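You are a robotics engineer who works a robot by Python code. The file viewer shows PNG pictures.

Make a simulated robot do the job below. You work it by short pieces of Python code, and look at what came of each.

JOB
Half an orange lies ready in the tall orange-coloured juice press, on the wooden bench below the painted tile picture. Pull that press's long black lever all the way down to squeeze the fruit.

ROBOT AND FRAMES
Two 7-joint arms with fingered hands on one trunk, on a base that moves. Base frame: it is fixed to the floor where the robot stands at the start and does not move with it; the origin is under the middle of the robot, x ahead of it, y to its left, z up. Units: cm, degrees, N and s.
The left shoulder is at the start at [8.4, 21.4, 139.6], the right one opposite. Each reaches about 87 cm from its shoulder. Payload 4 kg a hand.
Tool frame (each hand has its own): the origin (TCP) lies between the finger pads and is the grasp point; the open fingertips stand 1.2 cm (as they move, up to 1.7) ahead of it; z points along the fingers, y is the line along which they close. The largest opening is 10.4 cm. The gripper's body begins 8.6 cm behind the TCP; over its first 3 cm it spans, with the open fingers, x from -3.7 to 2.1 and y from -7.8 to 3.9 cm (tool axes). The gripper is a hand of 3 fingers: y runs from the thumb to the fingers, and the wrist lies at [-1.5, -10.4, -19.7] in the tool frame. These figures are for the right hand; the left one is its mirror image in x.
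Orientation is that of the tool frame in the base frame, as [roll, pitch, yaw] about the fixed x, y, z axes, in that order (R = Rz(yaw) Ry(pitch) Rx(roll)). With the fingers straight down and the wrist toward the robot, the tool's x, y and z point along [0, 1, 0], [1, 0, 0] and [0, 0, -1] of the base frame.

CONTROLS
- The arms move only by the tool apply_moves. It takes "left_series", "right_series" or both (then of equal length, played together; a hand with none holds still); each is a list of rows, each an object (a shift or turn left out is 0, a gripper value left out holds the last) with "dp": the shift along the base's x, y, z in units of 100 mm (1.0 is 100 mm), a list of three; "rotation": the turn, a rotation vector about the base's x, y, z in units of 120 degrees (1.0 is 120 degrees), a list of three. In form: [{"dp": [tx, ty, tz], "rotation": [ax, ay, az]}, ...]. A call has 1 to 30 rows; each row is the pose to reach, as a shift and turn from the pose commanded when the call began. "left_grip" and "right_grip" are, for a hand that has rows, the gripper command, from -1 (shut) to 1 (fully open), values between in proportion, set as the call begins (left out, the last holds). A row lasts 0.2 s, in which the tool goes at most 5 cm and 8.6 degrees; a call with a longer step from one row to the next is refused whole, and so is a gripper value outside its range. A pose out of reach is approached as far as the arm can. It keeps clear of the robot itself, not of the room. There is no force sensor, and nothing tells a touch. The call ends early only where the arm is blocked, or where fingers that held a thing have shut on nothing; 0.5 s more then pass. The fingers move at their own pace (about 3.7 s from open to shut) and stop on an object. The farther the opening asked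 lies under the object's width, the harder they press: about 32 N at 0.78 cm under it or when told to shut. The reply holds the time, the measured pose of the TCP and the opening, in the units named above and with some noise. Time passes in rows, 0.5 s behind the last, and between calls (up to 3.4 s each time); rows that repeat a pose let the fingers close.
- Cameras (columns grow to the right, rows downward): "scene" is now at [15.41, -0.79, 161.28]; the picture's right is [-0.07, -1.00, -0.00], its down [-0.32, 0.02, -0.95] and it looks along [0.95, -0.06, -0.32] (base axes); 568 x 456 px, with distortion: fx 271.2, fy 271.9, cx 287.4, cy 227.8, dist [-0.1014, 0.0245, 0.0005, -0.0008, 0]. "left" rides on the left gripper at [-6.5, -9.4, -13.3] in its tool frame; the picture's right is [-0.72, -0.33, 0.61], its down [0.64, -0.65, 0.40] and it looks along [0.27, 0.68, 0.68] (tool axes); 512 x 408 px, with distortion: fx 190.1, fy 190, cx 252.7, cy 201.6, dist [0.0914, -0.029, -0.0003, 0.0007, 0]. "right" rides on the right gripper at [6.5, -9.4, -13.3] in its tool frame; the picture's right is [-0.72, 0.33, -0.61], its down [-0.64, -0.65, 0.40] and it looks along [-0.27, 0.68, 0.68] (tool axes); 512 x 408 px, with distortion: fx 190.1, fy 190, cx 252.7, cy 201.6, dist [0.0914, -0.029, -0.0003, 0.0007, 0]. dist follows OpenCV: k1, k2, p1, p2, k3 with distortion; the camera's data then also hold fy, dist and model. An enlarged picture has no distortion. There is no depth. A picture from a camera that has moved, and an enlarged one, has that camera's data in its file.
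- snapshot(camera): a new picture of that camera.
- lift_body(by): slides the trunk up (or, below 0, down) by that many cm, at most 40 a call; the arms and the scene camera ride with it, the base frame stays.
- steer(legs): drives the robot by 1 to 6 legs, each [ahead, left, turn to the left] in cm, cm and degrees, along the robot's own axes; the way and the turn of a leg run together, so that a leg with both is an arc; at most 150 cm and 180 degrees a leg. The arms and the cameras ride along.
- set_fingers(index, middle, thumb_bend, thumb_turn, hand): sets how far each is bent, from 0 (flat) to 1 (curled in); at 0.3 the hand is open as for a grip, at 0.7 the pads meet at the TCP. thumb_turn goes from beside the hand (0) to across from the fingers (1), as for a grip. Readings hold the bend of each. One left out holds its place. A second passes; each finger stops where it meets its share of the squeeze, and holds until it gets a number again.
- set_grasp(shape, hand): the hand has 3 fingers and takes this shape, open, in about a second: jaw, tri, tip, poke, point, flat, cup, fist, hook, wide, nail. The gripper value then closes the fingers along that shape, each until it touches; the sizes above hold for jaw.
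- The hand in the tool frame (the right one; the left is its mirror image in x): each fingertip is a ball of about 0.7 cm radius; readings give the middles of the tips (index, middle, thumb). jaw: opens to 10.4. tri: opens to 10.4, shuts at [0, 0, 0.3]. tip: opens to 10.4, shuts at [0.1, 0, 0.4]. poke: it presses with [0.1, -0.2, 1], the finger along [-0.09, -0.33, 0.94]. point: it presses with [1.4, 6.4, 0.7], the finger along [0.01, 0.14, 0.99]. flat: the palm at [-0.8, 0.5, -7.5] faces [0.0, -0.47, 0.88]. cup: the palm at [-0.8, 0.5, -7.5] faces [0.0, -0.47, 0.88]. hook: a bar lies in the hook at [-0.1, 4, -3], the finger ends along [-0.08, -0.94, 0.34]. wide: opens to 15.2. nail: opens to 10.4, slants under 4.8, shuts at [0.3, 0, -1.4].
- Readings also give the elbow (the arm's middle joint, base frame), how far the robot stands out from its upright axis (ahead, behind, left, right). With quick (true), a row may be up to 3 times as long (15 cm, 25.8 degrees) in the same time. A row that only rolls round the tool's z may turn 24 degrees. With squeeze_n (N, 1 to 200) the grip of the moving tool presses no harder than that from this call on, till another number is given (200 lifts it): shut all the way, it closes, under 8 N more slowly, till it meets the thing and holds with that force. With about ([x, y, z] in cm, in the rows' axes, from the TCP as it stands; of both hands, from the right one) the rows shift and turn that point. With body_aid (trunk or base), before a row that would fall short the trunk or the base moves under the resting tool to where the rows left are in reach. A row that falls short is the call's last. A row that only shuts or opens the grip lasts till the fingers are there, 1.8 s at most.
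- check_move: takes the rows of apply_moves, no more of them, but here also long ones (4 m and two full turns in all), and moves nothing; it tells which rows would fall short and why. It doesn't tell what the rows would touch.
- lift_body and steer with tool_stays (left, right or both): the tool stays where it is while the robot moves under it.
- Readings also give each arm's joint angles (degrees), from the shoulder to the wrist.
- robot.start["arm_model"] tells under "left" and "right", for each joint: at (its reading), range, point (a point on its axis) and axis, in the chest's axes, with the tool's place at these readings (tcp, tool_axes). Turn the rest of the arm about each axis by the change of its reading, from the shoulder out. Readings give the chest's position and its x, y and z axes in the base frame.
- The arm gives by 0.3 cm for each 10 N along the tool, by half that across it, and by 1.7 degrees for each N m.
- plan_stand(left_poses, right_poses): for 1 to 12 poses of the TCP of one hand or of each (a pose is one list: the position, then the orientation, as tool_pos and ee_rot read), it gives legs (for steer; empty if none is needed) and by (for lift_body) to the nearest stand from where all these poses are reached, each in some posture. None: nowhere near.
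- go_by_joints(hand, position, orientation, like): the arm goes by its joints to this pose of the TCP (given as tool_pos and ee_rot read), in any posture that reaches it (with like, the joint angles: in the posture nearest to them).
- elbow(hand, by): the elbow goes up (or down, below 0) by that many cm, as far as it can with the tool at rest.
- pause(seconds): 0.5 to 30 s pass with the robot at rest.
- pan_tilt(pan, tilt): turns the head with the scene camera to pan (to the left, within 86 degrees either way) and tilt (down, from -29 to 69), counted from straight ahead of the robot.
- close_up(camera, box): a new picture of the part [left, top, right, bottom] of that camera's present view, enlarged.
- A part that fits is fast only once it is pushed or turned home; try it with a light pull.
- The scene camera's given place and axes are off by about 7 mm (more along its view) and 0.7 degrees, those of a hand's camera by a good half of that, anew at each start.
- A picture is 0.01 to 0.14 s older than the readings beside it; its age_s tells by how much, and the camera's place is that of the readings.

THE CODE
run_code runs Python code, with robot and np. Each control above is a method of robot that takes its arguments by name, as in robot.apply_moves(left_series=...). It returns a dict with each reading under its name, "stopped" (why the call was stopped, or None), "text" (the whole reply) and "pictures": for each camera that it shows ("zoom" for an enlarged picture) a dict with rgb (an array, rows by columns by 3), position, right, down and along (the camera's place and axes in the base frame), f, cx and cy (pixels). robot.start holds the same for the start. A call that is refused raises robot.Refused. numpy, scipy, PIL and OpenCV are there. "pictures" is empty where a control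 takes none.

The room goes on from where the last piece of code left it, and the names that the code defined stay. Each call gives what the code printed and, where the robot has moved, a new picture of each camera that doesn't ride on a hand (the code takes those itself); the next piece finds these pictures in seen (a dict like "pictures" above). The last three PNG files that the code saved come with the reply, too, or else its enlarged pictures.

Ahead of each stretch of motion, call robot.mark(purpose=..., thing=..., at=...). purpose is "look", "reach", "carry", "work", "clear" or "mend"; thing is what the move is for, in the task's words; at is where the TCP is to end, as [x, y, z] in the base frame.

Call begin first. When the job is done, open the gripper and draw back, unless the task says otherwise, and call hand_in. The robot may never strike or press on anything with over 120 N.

Request:
begin()

```text
The code runs in /workdir/runs/start0.
t: 0.0
left_tool_pos: [47.83, 12.54, 170.28]
left_ee_rot: [-179.9, 0.1, 90.0]
left_opening: 10.35
left_shape: jaw
left_bend: [0.3, 0.3, 0.3, 0.97]
left_fingertips: [[-0.62, 5.8, 0.33], [1.13, 5.92, 0.41], [-0.01, -5.9, 0.19]]
left_joint angles: [137.2, 52.3, -62.8, 59.5, 93.2, -115.3, 40.4]
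left_elbow: [26.32, 30.72, 164.46]
right_tool_pos: [46.94, -28.69, 165.63]
right_ee_rot: [180.0, -0.1, 89.9]
right_opening: 10.39
right_shape: jaw
right_bend: [0.3, 0.3, 0.3, 0.97]
right_fingertips: [[0.62, 5.73, 0.28], [-1.06, 5.84, 0.42], [-0.01, -5.92, 0.17]]
right_joint angles: [-20.1, 146.5, 64.8, 61.1, 120.6, -97.3, 20.1]
right_elbow: [15.16, -38.55, 162.76]
trunk travel left (down, up): [-77.6, 16.4]
robot x, y, heading: [0.04, 0.06, 0.1]
stands out: [55.4, 34.6, 38.2, 46.1]
chest position: [0.32, -0.08, 136.09]
chest axes: [[1.0, 0.0, -0.002], [0.0, 1.0, 0.0006], [0.002, -0.0006, 1.0]]
head pan, tilt: [-3.9, 18.4]
at 0 s; pictures: scene
```

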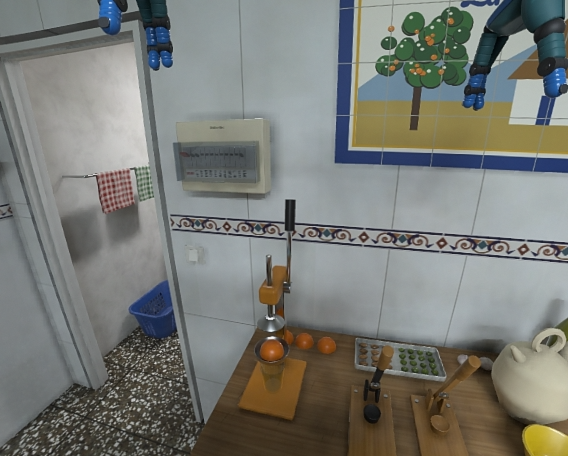

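```python
from PIL import Image
import json
print(robot.start.keys())
print({k:v for k,v in robot.start['pictures']['scene'].items() if k!='rgb'})
r=robot.close_up(camera='scene', box=[190,185,380,430])
z0=r['pictures']['zoom']; print(r['text']); print(z0['rgb'].shape)
Image.fromarray(z0['rgb']).save('z0.png')
r=robot.close_up(camera='scene', box=[230,240,330,340])
z1=r['pictures']['zoom']; 
Image.fromarray(z1['rgb']).save('z1.png')
print(robot.start['arm_model'])
```

```text
dict_keys(['stopped', 'text', 't', 'left_tool_pos', 'left_ee_rot', 'left_opening', 'left_shape', 'left_bend', 'left_fingertips', 'left_joint angles', 'left_elbow', 'right_tool_pos', 'right_ee_rot', 'right_opening', 'right_shape', 'right_bend', 'right_fingertips', 'right_joint angles', 'right_elbow', 'trunk travel left (down, up)', 'robot x, y, heading', 'stands out', 'chest position', 'chest axes', 'head pan, tilt', 'pictures', 'arm_model'])
{'position': array([ 15.41,  -0.79, 161.28]), 'right': array([-6.850e-02, -9.976e-01, -5.000e-04]), 'down': array([-0.3175,  0.0223, -0.948 ]), 'along': array([ 0.9458, -0.0648, -0.3183]), 'f': 271.2, 'cx': 287.4, 'cy': 227.8, 'fy': 271.9, 'dist': array([-0.1014,  0.0245,  0.0005, -0.0008,  0.    ]), 'model': 'radial', 'age_s': 0.054}
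1.75 times; it has an f, cx and cy of its own
(453, 568, 3)
{'left': {'at': [137.22, 52.32, -62.83, 59.54, 93.18, -115.28, 40.42], 'range': [[-66.0, 170.0], [-23.0, 147.0], [-147.0, 147.0], [2.0, 144.0], [-164.0, 164.0], [-115.0, 115.0], [-172.0, 172.0]], 'point': [[6.73, 15.58, 0.09], [8.13, 21.53, 3.52], [13.44, 25.1, 10.66], [25.89, 30.76, 28.66], [30.28, 27.1, 37.67], [36.61, 14.38, 54.15], [39.93, 14.37, 49.77]], 'axis': [[0.0006, -0.9555, -0.2949], [-0.7353, -0.2003, 0.6475], [-0.554, -0.3728, -0.7444], [0.8324, -0.2356, -0.5015], [-0.2909, 0.5846, -0.7574], [-0.5172, -0.7621, -0.3896], [-0.6036, 0.002, 0.7973]], 'slides': [False, False, False, False, False, False, False], 'tcp': [47.1, 12.82, 34.45], 'tool_axes': [[0.0003, 1.0, -0.0023], [1.0, -0.0003, 0.0023], [0.0023, -0.0023, -1.0]]}, 'right': {'at': [-20.14, 146.52, 64.8, 61.07, 120.64, -97.34, 20.11], 'range': [[-66.0, 170.0], [-23.0, 147.0], [-147.0, 147.0], [2.0, 144.0], [-164.0, 164.0], [-115.0, 115.0], [-172.0, 172.0]], 'point': [[6.73, -15.42, 0.11], [6.02, -22.38, 0.23], [8.09, -27.78, 7.89], [14.87, -38.29, 26.72], [21.32, -37.3, 35.16], [35.78, -29.91, 49.64], [39.11, -29.91, 45.26]], 'axis': [[-0.0006, -0.9552, 0.2961], [-0.9395, 0.1019, 0.3269], [0.2166, -0.5627, 0.7978], [-0.7372, 0.4415, 0.5115], [0.6649, 0.3396, 0.6652], [0.2725, -0.9396, 0.2073], [0.6048, -0.0003, -0.7964]], 'slides': [False, False, False, False, False, False, False], 'tcp': [46.3, -28.4, 29.96], 'tool_axes': [[0.0014, 1.0, 0.0007], [1.0, -0.0014, 0.0037], [0.0037, 0.0007, -1.0]]}}
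at 0 s; pictures: z0.png, z1.png
```

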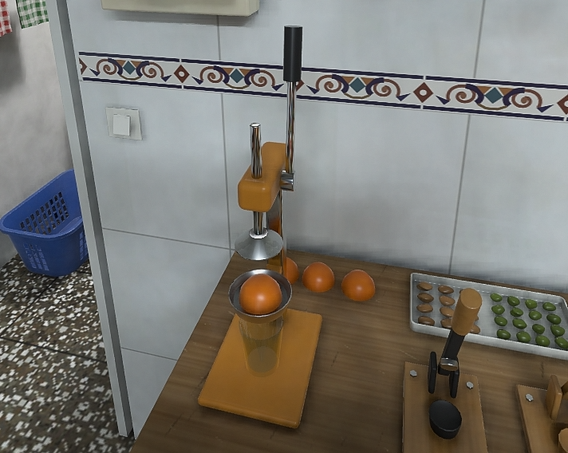

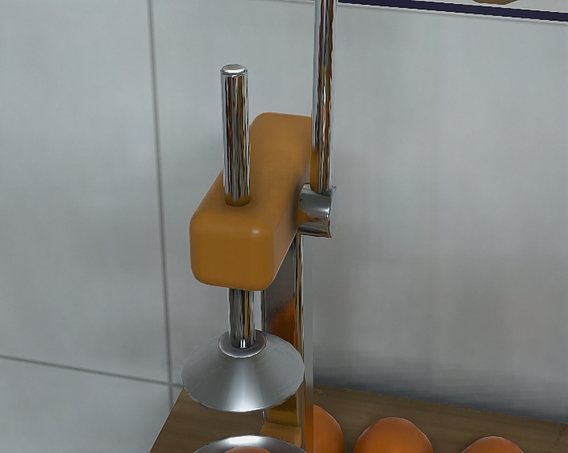

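```python
L0=robot.snapshot(camera='left')['pictures']['left']
R0=robot.snapshot(camera='right')['pictures']['right']
S0=robot.snapshot(camera='scene')['pictures']['scene']
for n,p in (('L0',L0),('R0',R0),('S0',S0)):
    print(n,{k:v for k,v in p.items() if k!='rgb'})
    Image.fromarray(p['rgb']).resize((p['rgb'].shape[1]*2,p['rgb'].shape[0]*2),Image.LANCZOS).save(n+'.png')
```

```text
L0 {'position': array([ 38.33,   6.  , 183.59]), 'right': array([-0.3264, -0.7199, -0.6125]), 'down': array([-0.653 ,  0.6403, -0.4046]), 'along': array([ 0.6835,  0.2679, -0.679 ]), 'f': 190.1, 'cx': 252.7, 'cy': 201.6, 'fy': 190.0, 'dist': array([ 0.0914, -0.029 , -0.0003,  0.0007,  0.    ]), 'model': 'radial', 'age_s': 0.026}
R0 {'position': array([ 37.69, -22.24, 178.93]), 'right': array([ 0.3265, -0.7214,  0.6107]), 'down': array([-0.6539, -0.639 , -0.4052]), 'along': array([ 0.6825, -0.267 , -0.6803]), 'f': 190.1, 'cx': 252.7, 'cy': 201.6, 'fy': 190.0, 'dist': array([ 0.0914, -0.029 , -0.0003,  0.0007,  0.    ]), 'model': 'radial', 'age_s': 0.033}
S0 {'position': array([ 15.41,  -0.79, 161.28]), 'right': array([-6.850e-02, -9.976e-01, -5.000e-04]), 'down': array([-0.3175,  0.0223, -0.948 ]), 'along': array([ 0.9458, -0.0648, -0.3183]), 'f': 271.2, 'cx': 287.4, 'cy': 227.8, 'fy': 271.9, 'dist': array([-0.1014,  0.0245,  0.0005, -0.0008,  0.    ]), 'model': 'radial', 'age_s': 0.054}
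at 0 s; pictures: L0.png, R0.png, S0.png
```

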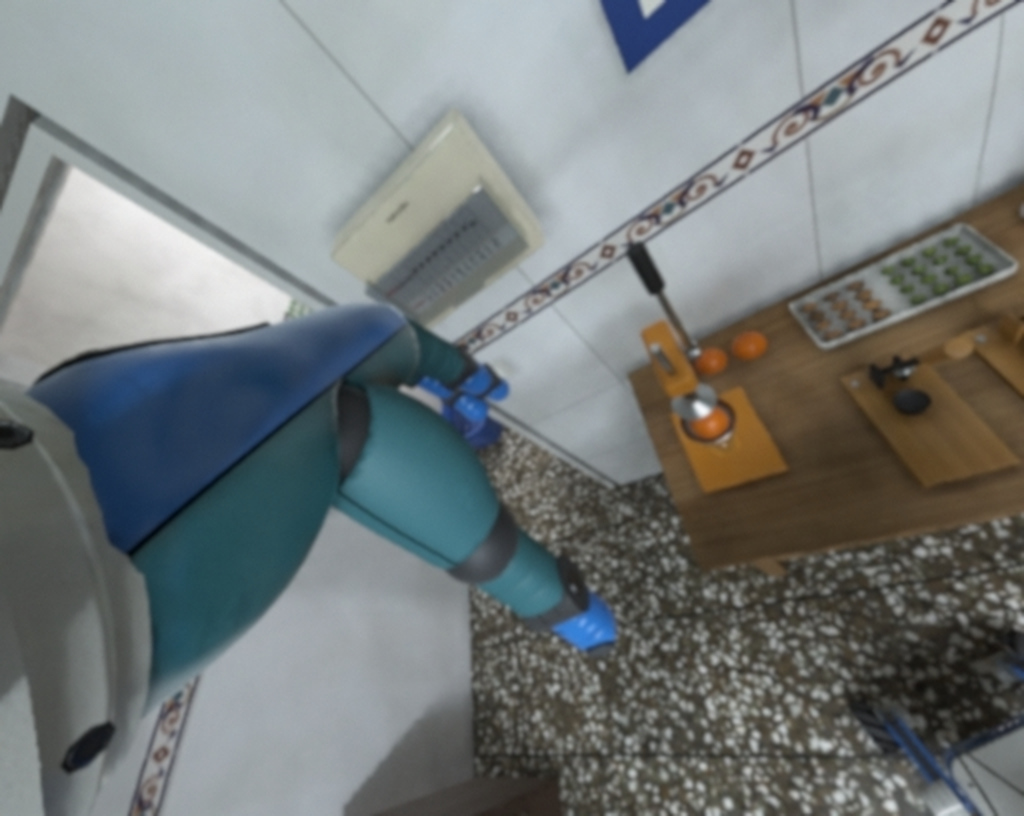

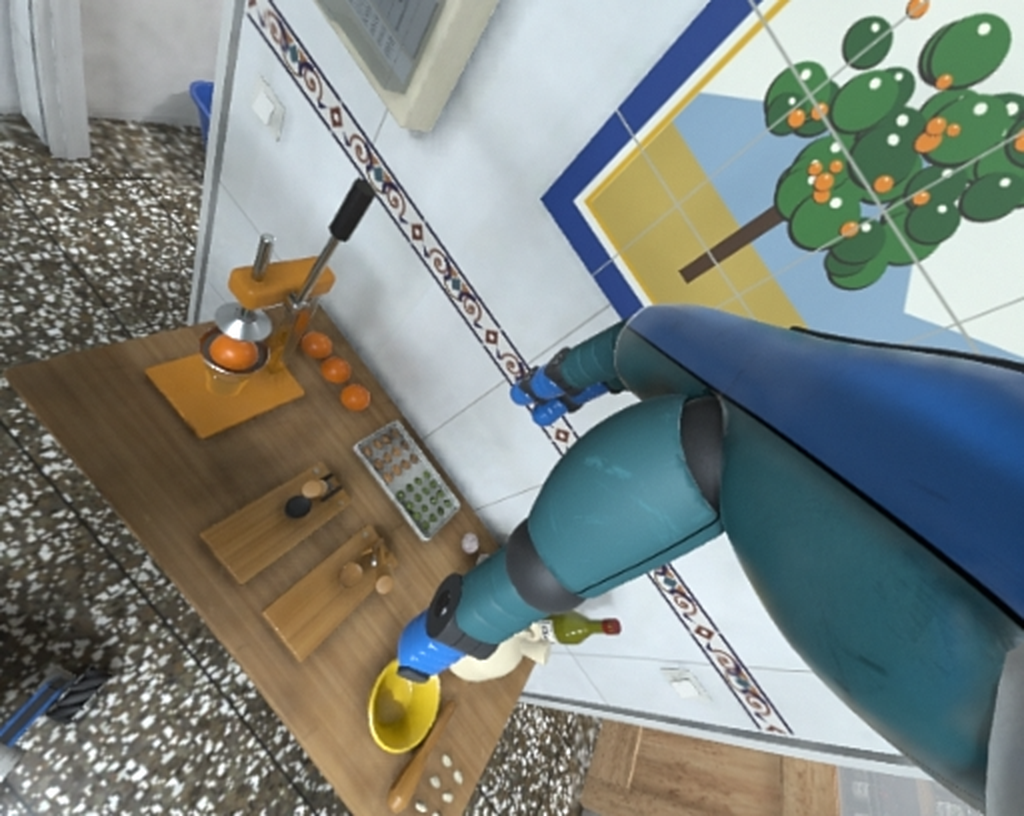

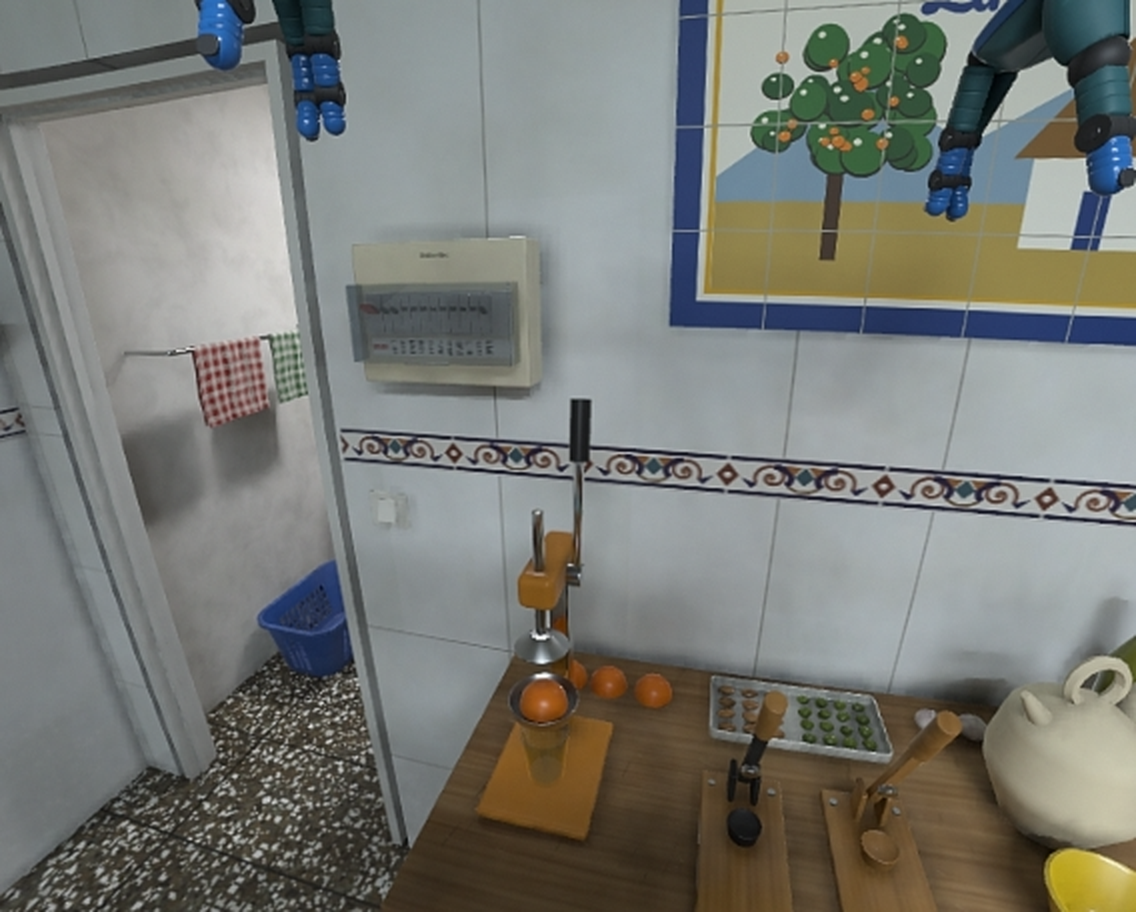

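```python
def zoom(cam,box,name=None,s=2):
    p=robot.close_up(camera=cam,box=box)['pictures']['zoom']
    if name:
        Image.fromarray(p['rgb']).resize((p['rgb'].shape[1]*s,p['rgb'].shape[0]*s),Image.LANCZOS).save(name+'.png')
    return p
ZS=zoom('scene',[205,190,355,350],'ZS')
ZR=zoom('right',[70,80,220,225],'ZR')
ZL=zoom('left',[285,110,425,255],'ZL')
for p in (ZS,ZR,ZL): print({k:v for k,v in p.items() if k!='rgb'},p['rgb'].shape)
```

```text
{'position': array([ 15.41,  -0.79, 161.28]), 'right': array([-6.850e-02, -9.976e-01, -5.000e-04]), 'down': array([-0.3175,  0.0223, -0.948 ]), 'along': array([ 0.9458, -0.0648, -0.3183]), 'f': 751.2, 'cx': 305.0, 'cy': 105.6, 'age_s': 0.054} (453, 568, 3)
{'position': array([ 37.69, -22.24, 178.93]), 'right': array([ 0.3265, -0.7214,  0.6107]), 'down': array([-0.6539, -0.639 , -0.4052]), 'along': array([ 0.6825, -0.267 , -0.6803]), 'f': 552.0, 'cx': 553.5, 'cy': 341.8, 'age_s': 0.033} (410, 512, 3)
{'position': array([ 38.33,   6.  , 183.59]), 'right': array([-0.3264, -0.7199, -0.6125]), 'down': array([-0.653 ,  0.6403, -0.4046]), 'along': array([ 0.6835,  0.2679, -0.679 ]), 'f': 545.8, 'cx': -24.1, 'cy': 257.5, 'age_s': 0.026} (410, 512, 3)
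at 0 s; pictures: ZS.png, ZR.png, ZL.png
```

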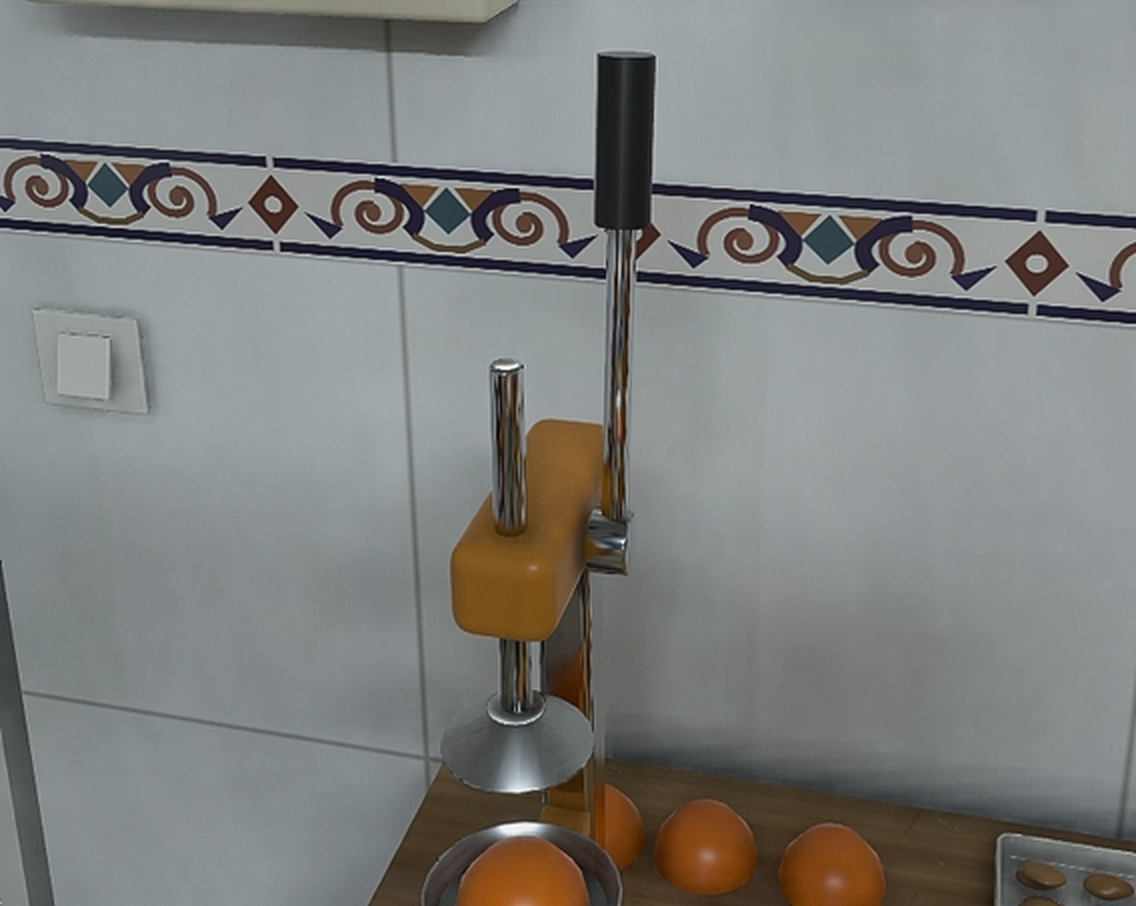

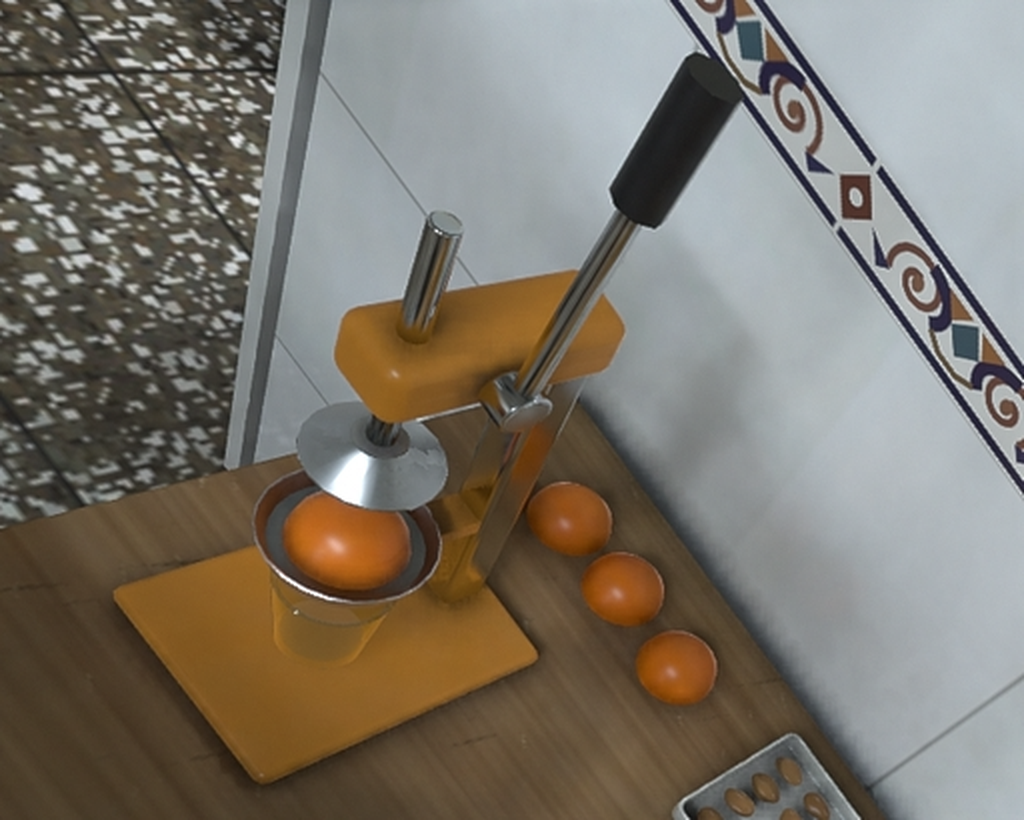

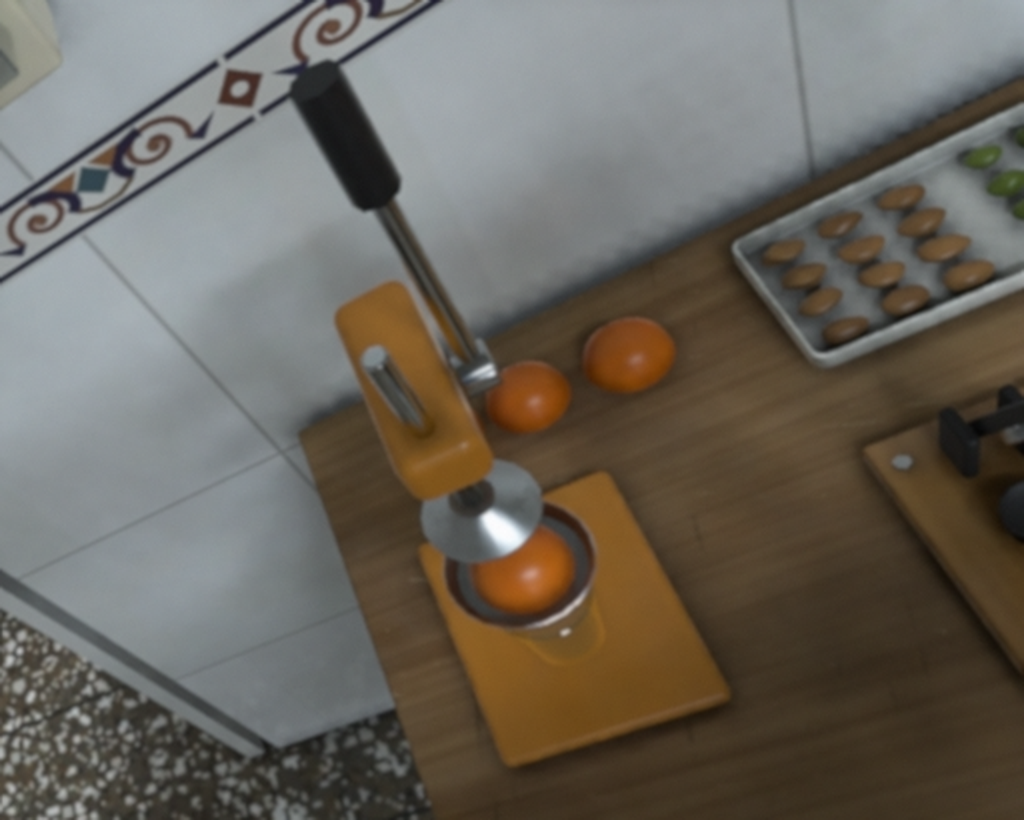

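```python
import cv2
from scipy.spatial.transform import Rotation as Rot
np.set_printoptions(precision=2,suppress=True,linewidth=150)
def ray(p,uv,s=2):
    u,v=(uv[0]+.5)/s-.5,(uv[1]+.5)/s-.5
    if 'dist' in p:
        K=np.array([[p['f'],0,p['cx']],[0,p.get('fy',p['f']),p['cy']],[0,0,1]])
        x,y=cv2.undistortPointsIter(np.array([[[u,v]]],float),K,np.array(p['dist']),None,None,(3,100,1e-9))[0,0]
    else: x,y=(u-p['cx'])/p['f'],(v-p['cy'])/p['f']
    d=p['right']*x+p['down']*y+p['along']
    return np.array(p['position'],float),d/np.linalg.norm(d)
def proj(p,X,s=2):
    d=np.array(X)-p['position']; x,y=d@p['right']/(d@p['along']),d@p['down']/(d@p['along'])
    if 'dist' in p:
        k1,k2,p1,p2,k3=p['dist']; r2=x*x+y*y; k=1+k1*r2+k2*r2*r2
        x,y=x*k+2*p1*x*y+p2*(r2+2*x*x),y*k+p1*(r2+2*y*y)+2*p2*x*y
    return (np.array([x*p['f']+p['cx'],y*p.get('fy',p['f'])+p['cy']])+.5)*s-.5
def tri(obs):
    A=np.zeros((3,3));b=np.zeros(3)
    for p,uv in obs:
        o,d=ray(p,uv);M=np.eye(3)-np.outer(d,d);A+=M;b+=M@o
    X=np.linalg.solve(A,b)
    return X,[np.round(proj(p,X)-uv,1).tolist() for p,uv in obs]
def onz(p,uv,z):
    o,d=ray(p,uv);return o+d*(z-o[2])/d[2]
pts={
'top':[(ZS,(626,56)),(ZR,(716,79)),(ZL,(316,82))],
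'hbot':[(ZS,(622,225)),(ZR,(637,204)),(ZL,(376,189))],
'ramtop':[(ZS,(506,365)),(ZR,(445,223)),(ZL,(374,357))],
'hubend':[(ZS,(628,546)),(ZR,(527,415)),(ZL,(494,368))],
'baseFR':[(z0,(297*2,424*2)),(ZR,(260,779)),(ZL,(730,695))],
'baseFL':[(z0,(197*2,401*2)),(ZR,(114,593)),(ZL,(508,762))],
'baseBR':[(z0,(323*2,315*2)),(ZR,(537,653)),(ZL,(607,472))],
'or3':[(ZS,(832,877)),(ZR,(677,667)),(ZL,(629,355))],
'or2':[(ZS,(705,847)),(ZR,(622,589)),(ZL,(528,397))],
'benchBL':[(ZS,(444,759)),(ZL,(300,433))],
'benchFL':[(R0,(8,370)),(L0,(700,570))],
'pic':[(S0,(670,326)),(R0,(541,199)),(L0,(629,73))],
'diamond':[(ZS,(272,204)),(ZL,(0,0))][:1]+[(R0,(334,115))],
}
P={}
for k,o in pts.items():
    X,e=tri(o);P[k]=X;print(k,X,e)
```

```text
top [ 81.89  -5.93 146.3 ] [[-2.7, 0.6], [-5.5, 4.8], [-1.7, -8.1]]
hbot [ 81.04  -5.61 138.61] [[-4.4, -1.5], [-1.2, 4.9], [-0.1, -3.7]]
ramtop [ 76.48  -0.13 133.75] [[-4.6, -1.5], [-1.8, 5.2], [-0.5, -4.0]]
hubend [ 78.62  -5.73 123.05] [[-4.6, -0.3], [-5.6, 6.0], [-2.1, -7.9]]
baseFR [65.53 -5.14 90.37] [[-4.7, -2.4], [-0.0, 5.0], [0.4, -2.1]]
baseFL [70.45  9.94 89.84] [[-2.7, -1.7], [0.1, 3.7], [-0.2, -1.2]]
baseBR [ 84.83 -11.42  90.9 ] [[-6.4, -1.3], [-1.1, 5.6], [1.6, -5.2]]
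or3 [ 92.88 -20.01  89.44] [[-7.0, -0.7], [-0.5, 3.0], [1.9, -3.8]]
or2 [ 95.39 -12.08  90.02] [[-6.3, 0.4], [-0.8, 2.0], [2.0, -4.1]]
benchBL [111.68   5.13  85.1 ] [[3.6, -1.0], [-1.7, 2.0]]
benchFL [59.06 21.13 88.51] [[-3.3, 1.7], [-1.4, -2.1]]
pic [102.68 -21.87 153.38] [[-1.1, 1.1], [-1.3, 0.2], [0.6, -4.3]]
diamond [114.72  15.95 129.25] [[-3.9, -3.9], [0.6, 2.5]]
at 0 s; pictures: none, as the robot has not moved
```

```python
ZR2=zoom('right',[90,220,220,340],'ZR2')
ZL2=zoom('left',[400,130,512,260],'ZL2')
ZS2=zoom('scene',[335,325,500,456],'ZS2')
```

```text
at 0 s; pictures: ZR2.png, ZL2.png, ZS2.png
```

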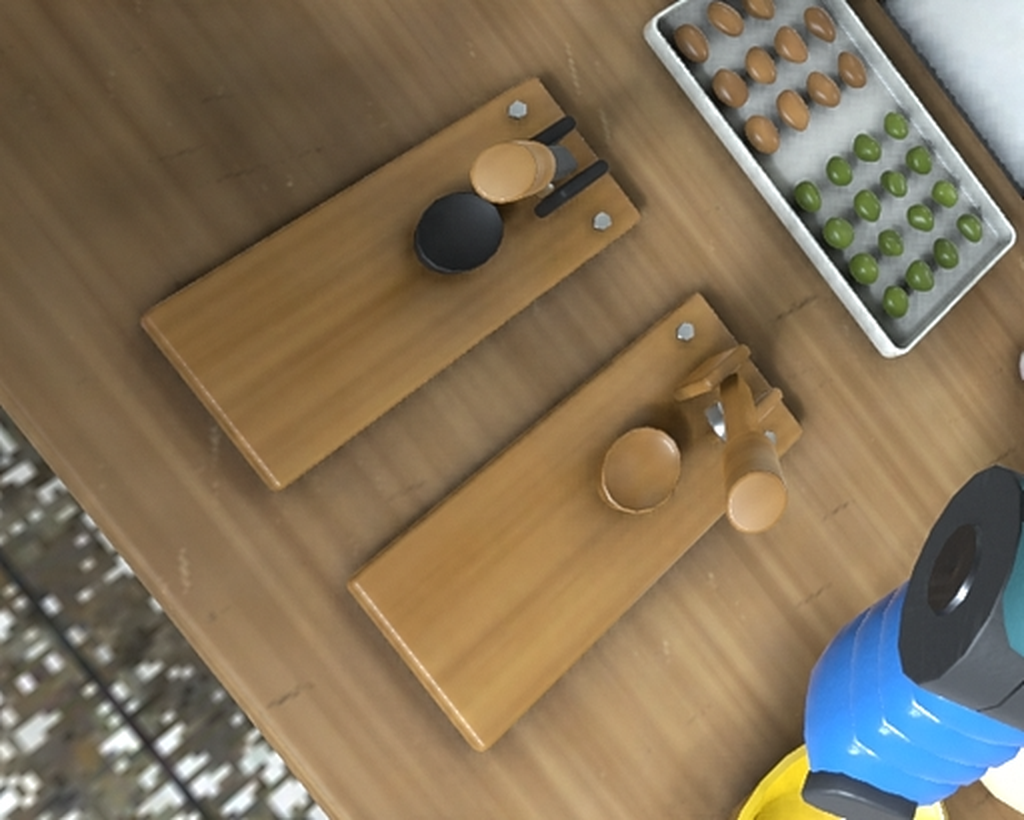

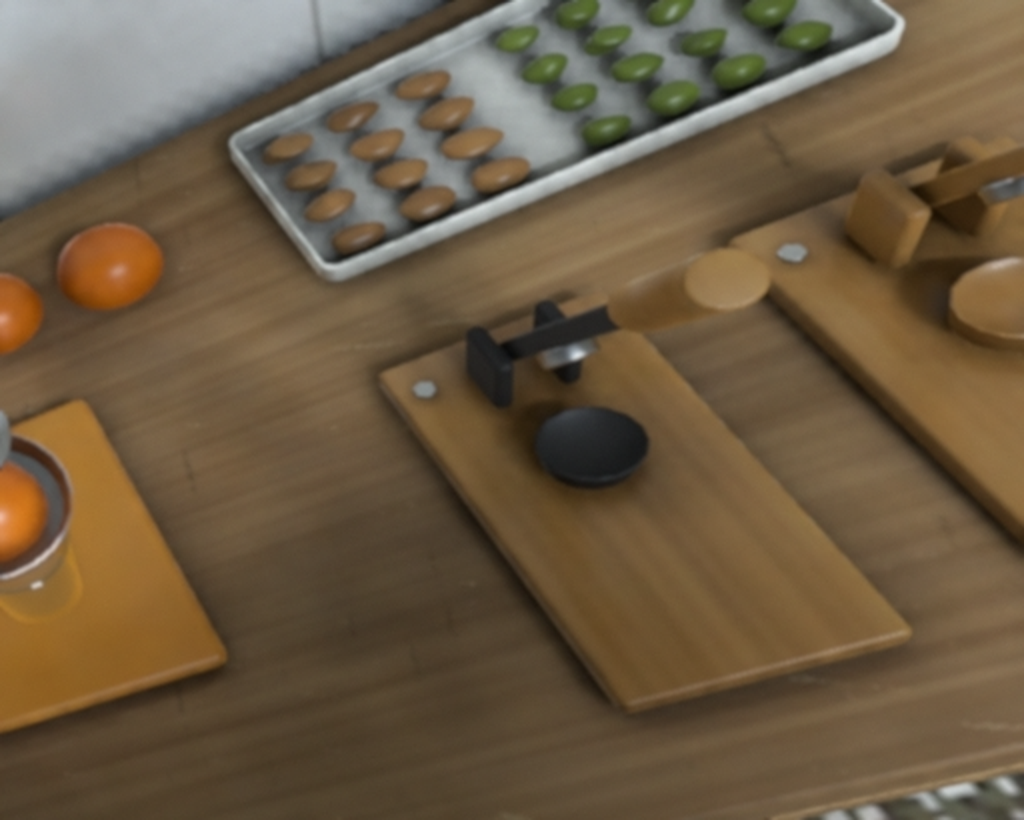

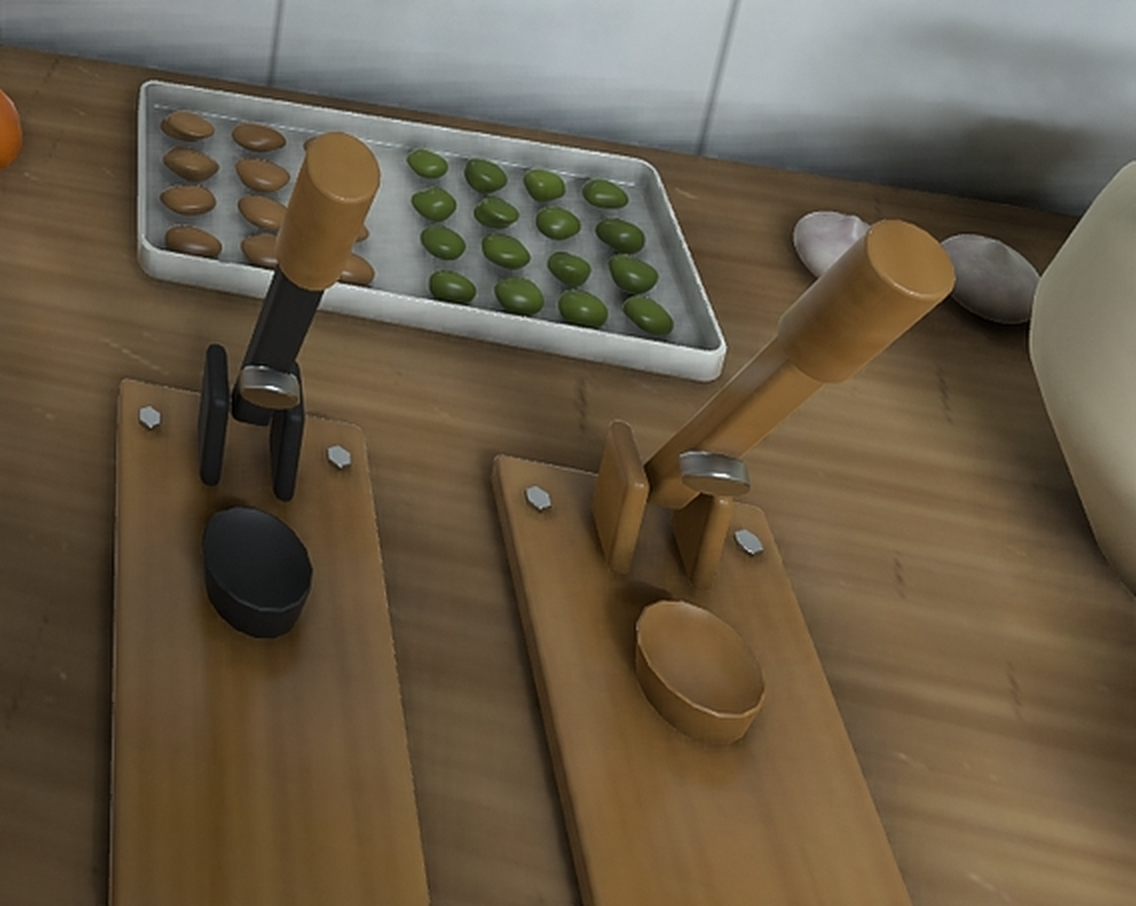

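```python
ZR3=zoom('right',[110,85,200,165],'ZR3')
ZL3=zoom('left',[300,115,385,200],'ZL3')
ZS3=zoom('scene',[235,195,335,300],'ZS3')
```

```text
at 0 s; pictures: ZR3.png, ZL3.png, ZS3.png
```

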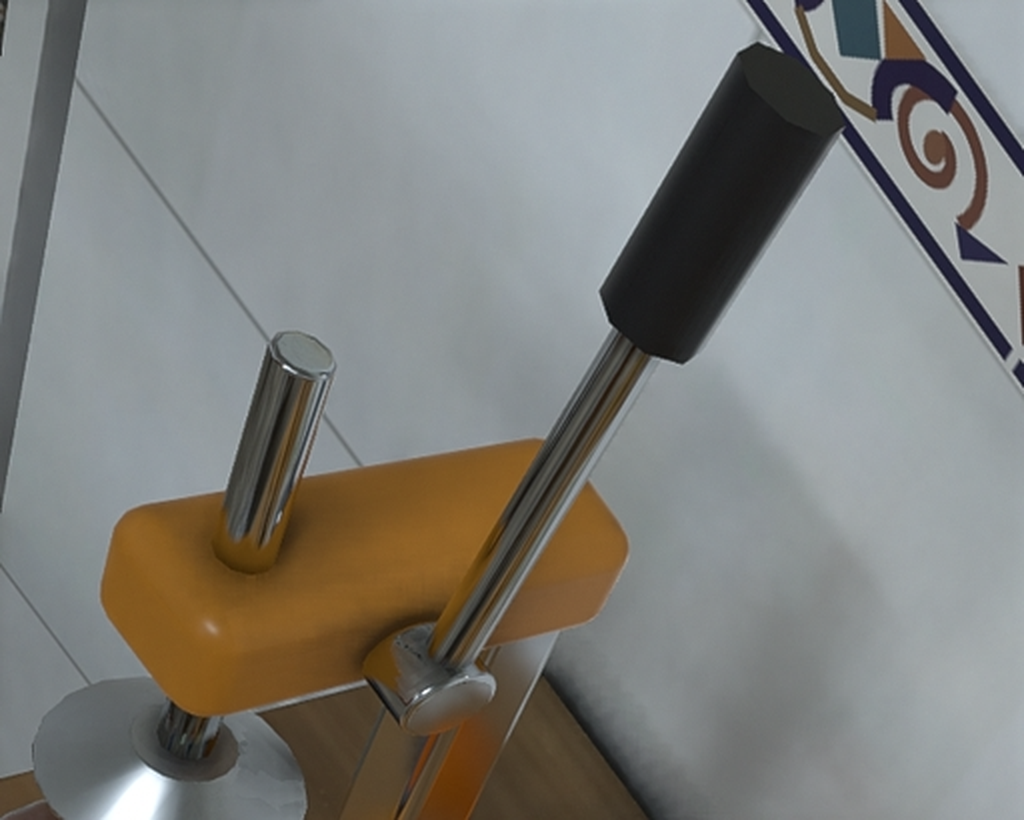

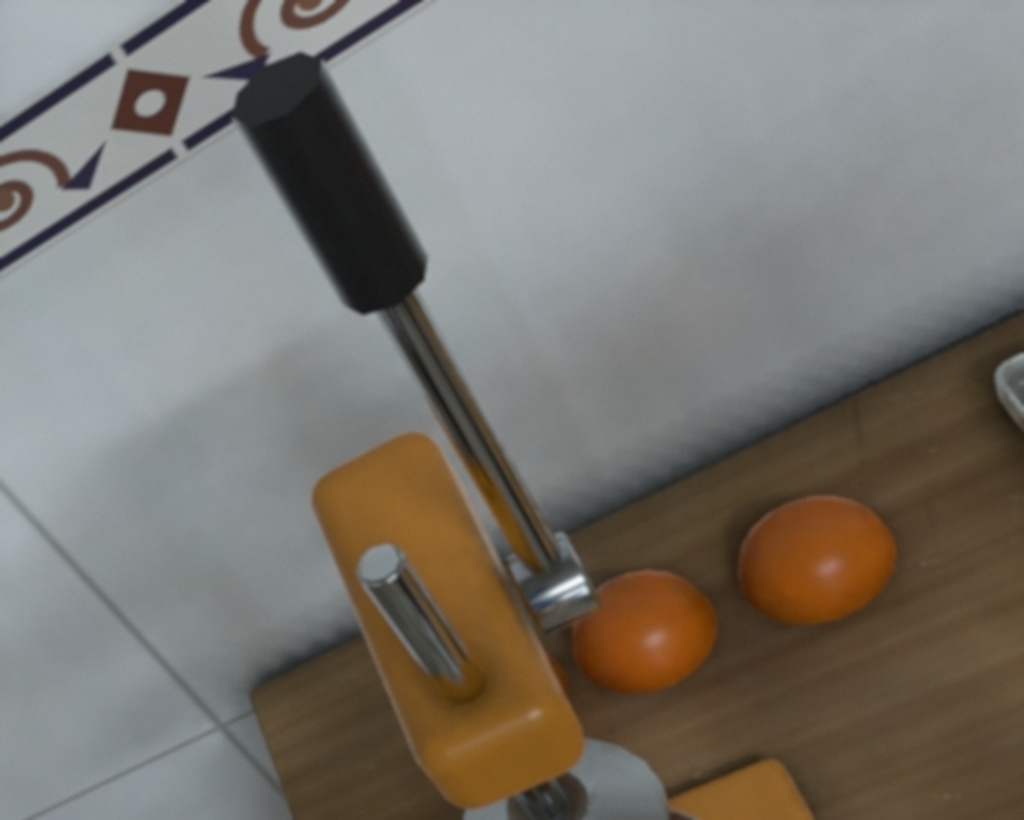

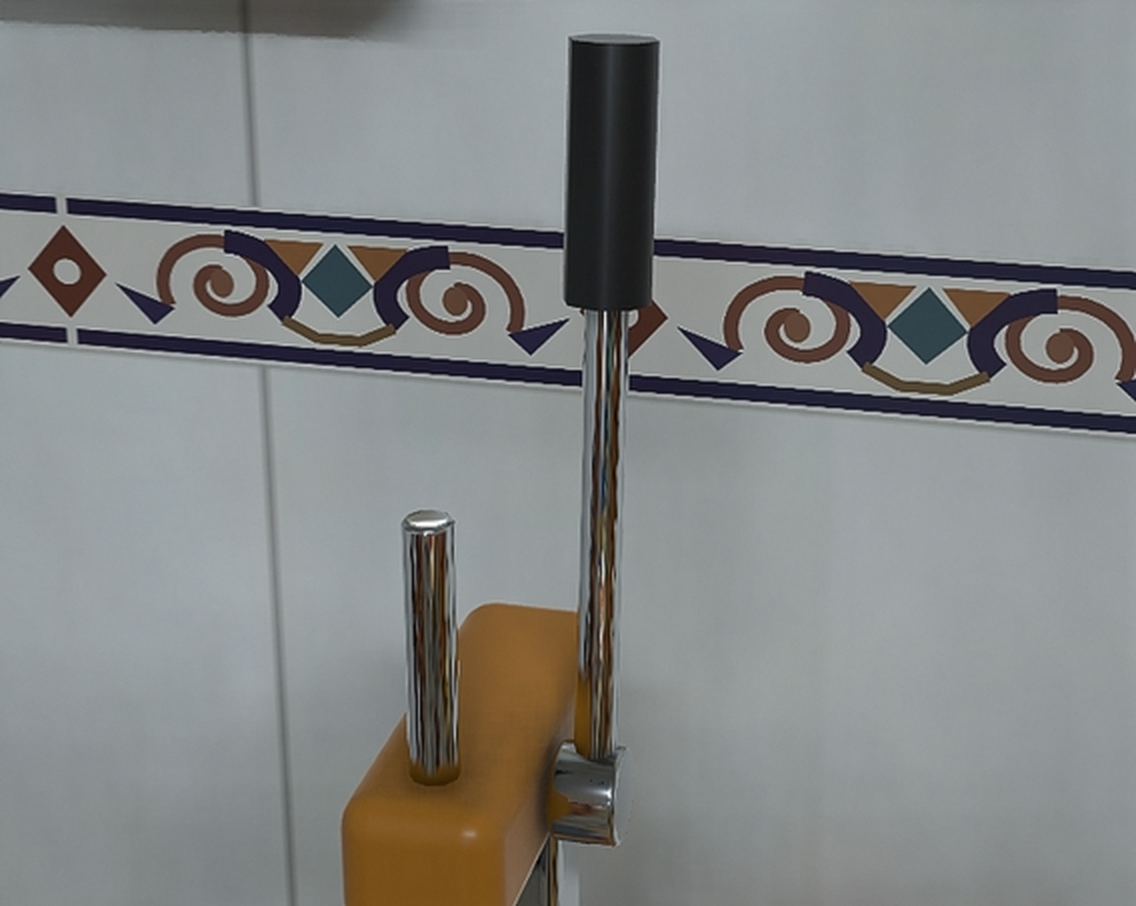

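```python
from scipy.optimize import least_squares
for p in (S0,z0,z1,ZS,ZS2,ZS3): p['cam']=0
for p in (R0,ZR,ZR2,ZR3): p['cam']=1
for p in (L0,ZL,ZL2,ZL3): p['cam']=2
pts={
'top':[(ZS3,(614,39)),(ZR3,(792,89)),(ZL3,(279,89))],
'ramtop':[(ZS3,(428,519)),(ZR3,(302,353)),(ZL3,(380,563))],
'hubend':[(ZS3,(623,796)),(ZR3,(450,705))],
'baseFR':[(z0,(297*2,424*2)),(ZR,(260,779)),(ZL,(730,695))],
'baseFL':[(z0,(197*2,401*2)),(ZR,(114,593)),(ZL,(508,762))],
'baseBR':[(z0,(323*2,315*2)),(ZR,(537,653)),(ZL,(607,472))],
'or3':[(ZS,(832,874)),(ZR,(677,667)),(ZL3,(817,559))],
'or2':[(ZS,(705,847)),(ZR,(622,589)),(ZL3,(644,631))],
'pic':[(S0,(670,326)),(R0,(541,199)),(L0,(629,73))],
'sc1':[(ZS2,(149,416)),(ZR2,(517,109)),(ZL2,(424,389))],
'sc2':[(ZS2,(339,455)),(ZR2,(602,221))],
'sc3':[(ZS2,(538,497)),(ZR2,(685,331)),(ZL2,(792,252))],
'h1':[(ZS2,(342,167)),(ZR2,(503,171)),(ZL2,(727,279))],
'h2':[(ZS2,(910,259)),(ZR2,(756,502))],
'al1':[(ZS2,(188,125)),(ZL2,(287,147))],
'al4':[(ZS2,(193,242)),(ZR2,(691,43)),(ZL2,(358,238))],
'ol1':[(ZS2,(452,287)),(ZR2,(807,196)),(ZL2,(606,130))],
'ol2':[(ZS2,(648,315)),(ZR2,(895,300)),(ZL2,(805,36))],
'ol3':[(ZS2,(427,163)),(ZR2,(896,125)),(ZL2,(517,38))],
'dia':[(ZS3,(67,271)),(ZR,(856,197)),(ZL3,(150,102))],
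'teal':[(ZS,(108,185)),(ZR,(750,41)),(ZL,(92,180))],
'teal2':[(ZS3,(336,281)),(ZR,(966,342))],
}
def corr(p,c):
    e=c[p['cam']]; B=np.array([p['right'],p['down'],p['along']]).T
    U,_,V=np.linalg.svd(B);B=U@V
    q=dict(p);q['position']=p['position']+B@e[:3]
    B2=B@Rot.from_rotvec(np.radians(e[3:])).as_matrix()
    q['right'],q['down'],q['along']=B2.T
    return q
levels=[(['sc1','sc2','sc3'],.1),(['baseFR','baseFL','baseBR'],.15),(['ol1','ol2','ol3'],.1),(['dia','teal','teal2'],.1),(['al1','al4'],.1)]
def BA(pts):
    names=list(pts);X0=np.array([tri(pts[k])[0] for k in names])
    sig=np.array([[.4,.4,.7,.4,.4,.4],[.25,.25,.4,.25,.25,.25],[.25,.25,.4,.25,.25,.25]])
    def res(x):
        c=x[:18].reshape(3,6);X=dict(zip(names,x[18:].reshape(-1,3)));r=list((c/sig).ravel());cache={}
        for k in names:
            for p,uv in pts[k]:
                if id(p) not in cache: cache[id(p)]=corr(p,c)
                r+=list((proj(cache[id(p)],X[k])-uv)/(3 if k.startswith('base') else 1.5))
        for g,s in levels:
            z=np.array([X[k][2] for k in g]);r+=list((z-z.mean())/s)
        return np.array(r)
    s=least_squares(res,np.r_[np.zeros(18),X0.ravel()])
    cov=np.linalg.inv(s.jac.T@s.jac)
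    return s.x[:18].reshape(3,6),dict(zip(names,s.x[18:].reshape(-1,3))),np.sqrt(np.diag(cov))[18:21],s.cost
C,P,sd,cost=BA(pts);print(C,sd,cost)
for k in pts: print(k,P[k],[np.round(proj(corr(p,C),P[k])-uv,1).tolist() for p,uv in pts[k]])
for a,b in (('baseBR','baseFR'),('baseFL','baseFR'),('teal','teal2')):
    d=P[a]-P[b];print(np.linalg.norm(d),np.degrees(np.arctan2(d[1],d[0])))
```

```text
[[-7.62 -5.53 14.38  1.73 16.37 -2.24]
 [-0.45  1.13 -1.16  4.25 -3.73 -1.24]
 [ 2.92 -0.27 -2.43 -0.6   2.85 -3.68]] [0.45 0.2  0.35] 30945.600336563777
top [ 66.86  -6.9  156.04] [[-41.9, -42.0], [-2.8, 38.1], [25.4, 0.9]]
ramtop [ 61.23  -3.36 149.29] [[-20.7, -1.7], [-5.0, 2.6], [23.4, -18.8]]
hubend [ 61.7  -7.6 144.2] [[3.9, 5.5], [2.1, -8.3]]
baseFR [ 51.88  -7.3  130.59] [[37.4, 31.4], [-10.8, -43.8], [-12.5, -36.1]]
baseFL [ 53.72   0.31 131.89] [[1.1, 47.6], [7.6, -39.2], [12.6, -48.4]]
baseBR [ 61.73 -11.01 130.94] [[-19.7, 1.2], [-10.2, -4.4], [20.5, -21.0]]
or3 [ 66.01 -15.72 130.07] [[-59.1, -8.2], [-8.7, 4.9], [42.9, -16.0]]
or2 [ 66.74 -11.27 131.08] [[-67.6, -6.5], [-10.7, 1.8], [52.6, -25.6]]
pic [ 80.13 -17.97 161.68] [[-27.3, -12.0], [0.8, 7.2], [21.1, -2.3]]
sc1 [ 56.59 -19.04 127.72] [[12.9, 14.7], [2.2, -6.8], [-17.4, -12.6]]
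sc2 [ 55.5  -24.05 126.87] [[2.5, -0.1], [-0.8, -3.5]]
sc3 [ 53.66 -29.59 126.6 ] [[17.9, -14.7], [-1.0, 21.1], [-24.8, 13.1]]
h1 [ 51.53 -20.29 139.11] [[112.8, 36.0], [18.5, -44.8], [-101.8, -3.8]]
h2 [ 49.05 -32.11 137.25] [[18.4, 16.7], [12.2, -37.5]]
al1 [ 65.91 -24.35 128.77] [[-44.1, -7.7], [48.1, -2.8]]
al4 [ 61.53 -22.32 128.74] [[-25.0, -9.9], [-5.6, 14.2], [20.8, -3.1]]
ol1 [ 59.63 -30.17 127.91] [[-28.4, -24.0], [-3.5, 30.7], [17.1, 14.6]]
ol2 [ 58.15 -35.94 127.73] [[-39.0, -39.6], [-2.7, 48.5], [20.7, 29.4]]
ol3 [ 63.94 -31.65 128.55] [[-57.8, -26.8], [1.0, 39.2], [38.2, 15.5]]
dia [ 86.55  -4.72 144.21] [[117.6, 40.7], [-6.9, -29.2], [-128.2, 42.8]]
teal [ 87.58   3.01 144.7 ] [[31.5, 21.2], [-2.6, -1.2], [-50.1, 11.7]]
teal2 [ 92.4  -11.01 142.4 ] [[31.1, 31.8], [10.2, -94.2]]
10.528584185346611 -20.640636369796784
7.939338460524375 76.45054529896322
15.003042288516593 108.96997549278755
at 0 s; pictures: none, as the robot has not moved
```

```python
for k in ('dia','teal','teal2'): print(k,tri(pts[k]));pts.pop(k)
levels=[l for l in levels if 'dia' not in l[0]]
C,P,sd,cost=BA(pts);print(C,sd,cost)
for k in pts: print(k,P[k],[np.round(proj(corr(p,C),P[k])-uv,1).tolist() for p,uv in pts[k]])
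for a,b in (('baseBR','baseFR'),('baseFL','baseFR')):
    d=P[a]-P[b];print(np.linalg.norm(d),np.degrees(np.arctan2(d[1],d[0])))
def tric(o): return tri([(corr(p,C),uv) for p,uv in o])
print(tric([(ZS3,(336,281)),(ZR,(750,41)),(ZL,(92,180))]))
print(tric([(ZS3,(928,326)),(ZR,(966,342))]))
print(tric([(ZR,(856,197)),(ZL3,(150,102))]))
```

```text
dia (array([ 90.89,  -1.58, 139.36]), [[392.4, -83.6], [-163.6, -124.1], [-42.7, 109.6]])
teal (array([ 96.14,   8.14, 138.28]), [[241.7, -38.8], [-156.3, -121.4], [-26.5, 57.5]])
teal2 (array([ 93.51,  -8.96, 135.99]), [[332.4, -27.1], [-162.9, -135.7]])
[[ 0.21 -0.12  0.22 -0.2  -0.31  0.24]
 [-0.15  0.12  0.26  0.01  0.03 -0.25]
 [-0.17 -0.04 -0.21  0.21  0.02  0.17]] [0.61 0.23 0.47] 8.176628107768913
top [ 81.95  -5.97 146.22] [[0.6, 0.1], [-0.9, 0.5], [-0.9, -0.8]]
ramtop [ 76.58  -0.17 133.58] [[-0.6, 0.1], [0.6, -0.4], [0.9, 0.3]]
hubend [ 78.81  -5.93 122.95] [[-0.2, -0.1], [0.0, 0.2]]
baseFR [65.8  -5.13 89.6 ] [[0.1, 0.1], [0.1, 0.8], [-0.8, 0.0]]
baseFL [70.55  9.97 89.56] [[2.4, -1.4], [-1.0, -1.9], [1.1, 1.4]]
baseBR [ 85.55 -11.46  89.63] [[-2.3, 1.5], [0.7, 2.8], [-1.5, -1.5]]
or3 [ 93.04 -20.01  89.21] [[0.4, 0.2], [-0.5, -0.3], [-0.1, -0.3]]
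or2 [ 95.77 -12.07  89.43] [[0.5, 0.5], [-0.2, -1.2], [0.1, -0.1]]
pic [102.79 -21.92 153.22] [[0.4, 0.1], [0.3, -0.4], [0.1, 0.4]]
sc1 [ 72.13 -24.65  90.4 ] [[-0.1, -0.1], [0.0, 0.2], [-0.0, 0.1]]
sc2 [ 69.49 -32.99  90.4 ] [[0.1, 0.1], [0.1, -0.2]]
sc3 [ 66.85 -41.27  90.4 ] [[0.0, -0.1], [0.3, -0.3], [0.2, 0.5]]
h1 [ 58.8  -25.11 118.37] [[0.4, -0.5], [0.3, 0.4], [-0.4, 0.8]]
h2 [ 53.49 -41.75 118.53] [[0.3, 0.1], [-0.1, -0.4]]
al1 [ 91.78 -33.4   89.41] [[-0.0, 0.1], [0.0, -0.1]]
al4 [ 83.13 -30.67  89.41] [[-0.9, 0.3], [-0.1, 0.1], [0.5, -0.9]]
ol1 [ 79.08 -43.46  89.58] [[-0.6, 0.1], [0.2, 0.0], [0.4, -0.2]]
ol2 [ 76.67 -52.89  89.58] [[0.0, -0.3], [0.1, 0.9], [-0.4, 0.1]]
ol3 [ 87.66 -46.33  89.57] [[-0.0, -0.2], [0.3, -0.0], [0.1, 0.4]]
20.73602399853068 -17.767918053987227
15.83131376680976 72.55540317885239
(array([111.42,   3.91, 129.05]), [[0.6, 1.1], [-0.1, -1.1], [0.2, -0.2]])
(array([103.66, -20.39, 129.08]), [[1.0, 0.7], [-0.1, -0.7]])
(array([107.65,  -8.26, 128.5 ]), [[-0.0, 0.0], [-0.0, -0.1]])
at 0 s; pictures: none, as the robot has not moved
```

```python
yaw=np.radians(-17.6)
b=np.array([np.cos(yaw),np.sin(yaw),0]);a=np.array([-np.sin(yaw),np.cos(yaw),0]);up=np.array([0,0,1.])
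H=P['hubend']+a*((P['top']-P['hubend'])@a)
d=P['top']-H; th0=np.degrees(np.arctan2(-d@b,d[2]));print(H,th0,np.linalg.norm(d))
def rad(th): t=np.radians(th);return up*np.cos(t)-b*np.sin(t)
def tan(th): t=np.radians(th);return -up*np.sin(t)-b*np.cos(t)
def gpose(th,r=20.3,deep=1.0):
    z=-a;y=-tan(th);x=np.cross(y,z);R=np.array([x,y,z]).T
    return H+r*rad(th)+deep*z,R
def pl(p,R): return [float(v) for v in p]+[float(v) for v in Rot.from_matrix(R).as_euler('xyz',degrees=True)]
poses=[pl(*gpose(th0,deep=-8))]+[pl(*gpose(t)) for t in (th0,20,45,70,95,120)]
print(robot.plan_stand(left_poses=poses)['text'])
ZL4=zoom('left',[330,230,512,408],'ZL4')
ZR4=zoom('right',[0,250,200,408],'ZR4')
ZS4=zoom('scene',[440,0,568,125],'ZS4')
for nm,o in dict(cone=[(ZS,(517,745)),(ZR,(372,456)),(ZL,(482,510))],funnel=[(z0,(260*2,293*2)),(ZR,(347,535)),(ZL,(520,565))],bFL=[(R0,(8,370)),(L0,(700,570))]).items():
    X,e=tric(o);print(nm,X,e,(X-H)@b,(X-H)@a)
```

```text
[ 79.09  -5.06 122.95] -7.354303838071837 23.470039342373195
legs: [[22.5, 0.0, 0.0]]
by: -10.0
cone [ 76.43  -0.12 113.59] [[-0.2, -1.6], [1.1, 1.2], [-0.4, 1.3]] -4.024375099374225 3.9092982752621395
funnel [ 76.17  -0.1  104.59] [[0.0, -0.3], [0.0, 0.5], [-0.3, 0.2]] -4.282136169500524 3.84436626904384
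bFL [59.47 21.5  86.66] [[-1.6, 0.9], [-0.7, -1.1]] -26.73126004672705 19.387695528468285
at 0 s; pictures: scene, ZL4.png, ZR4.png, ZS4.png
```

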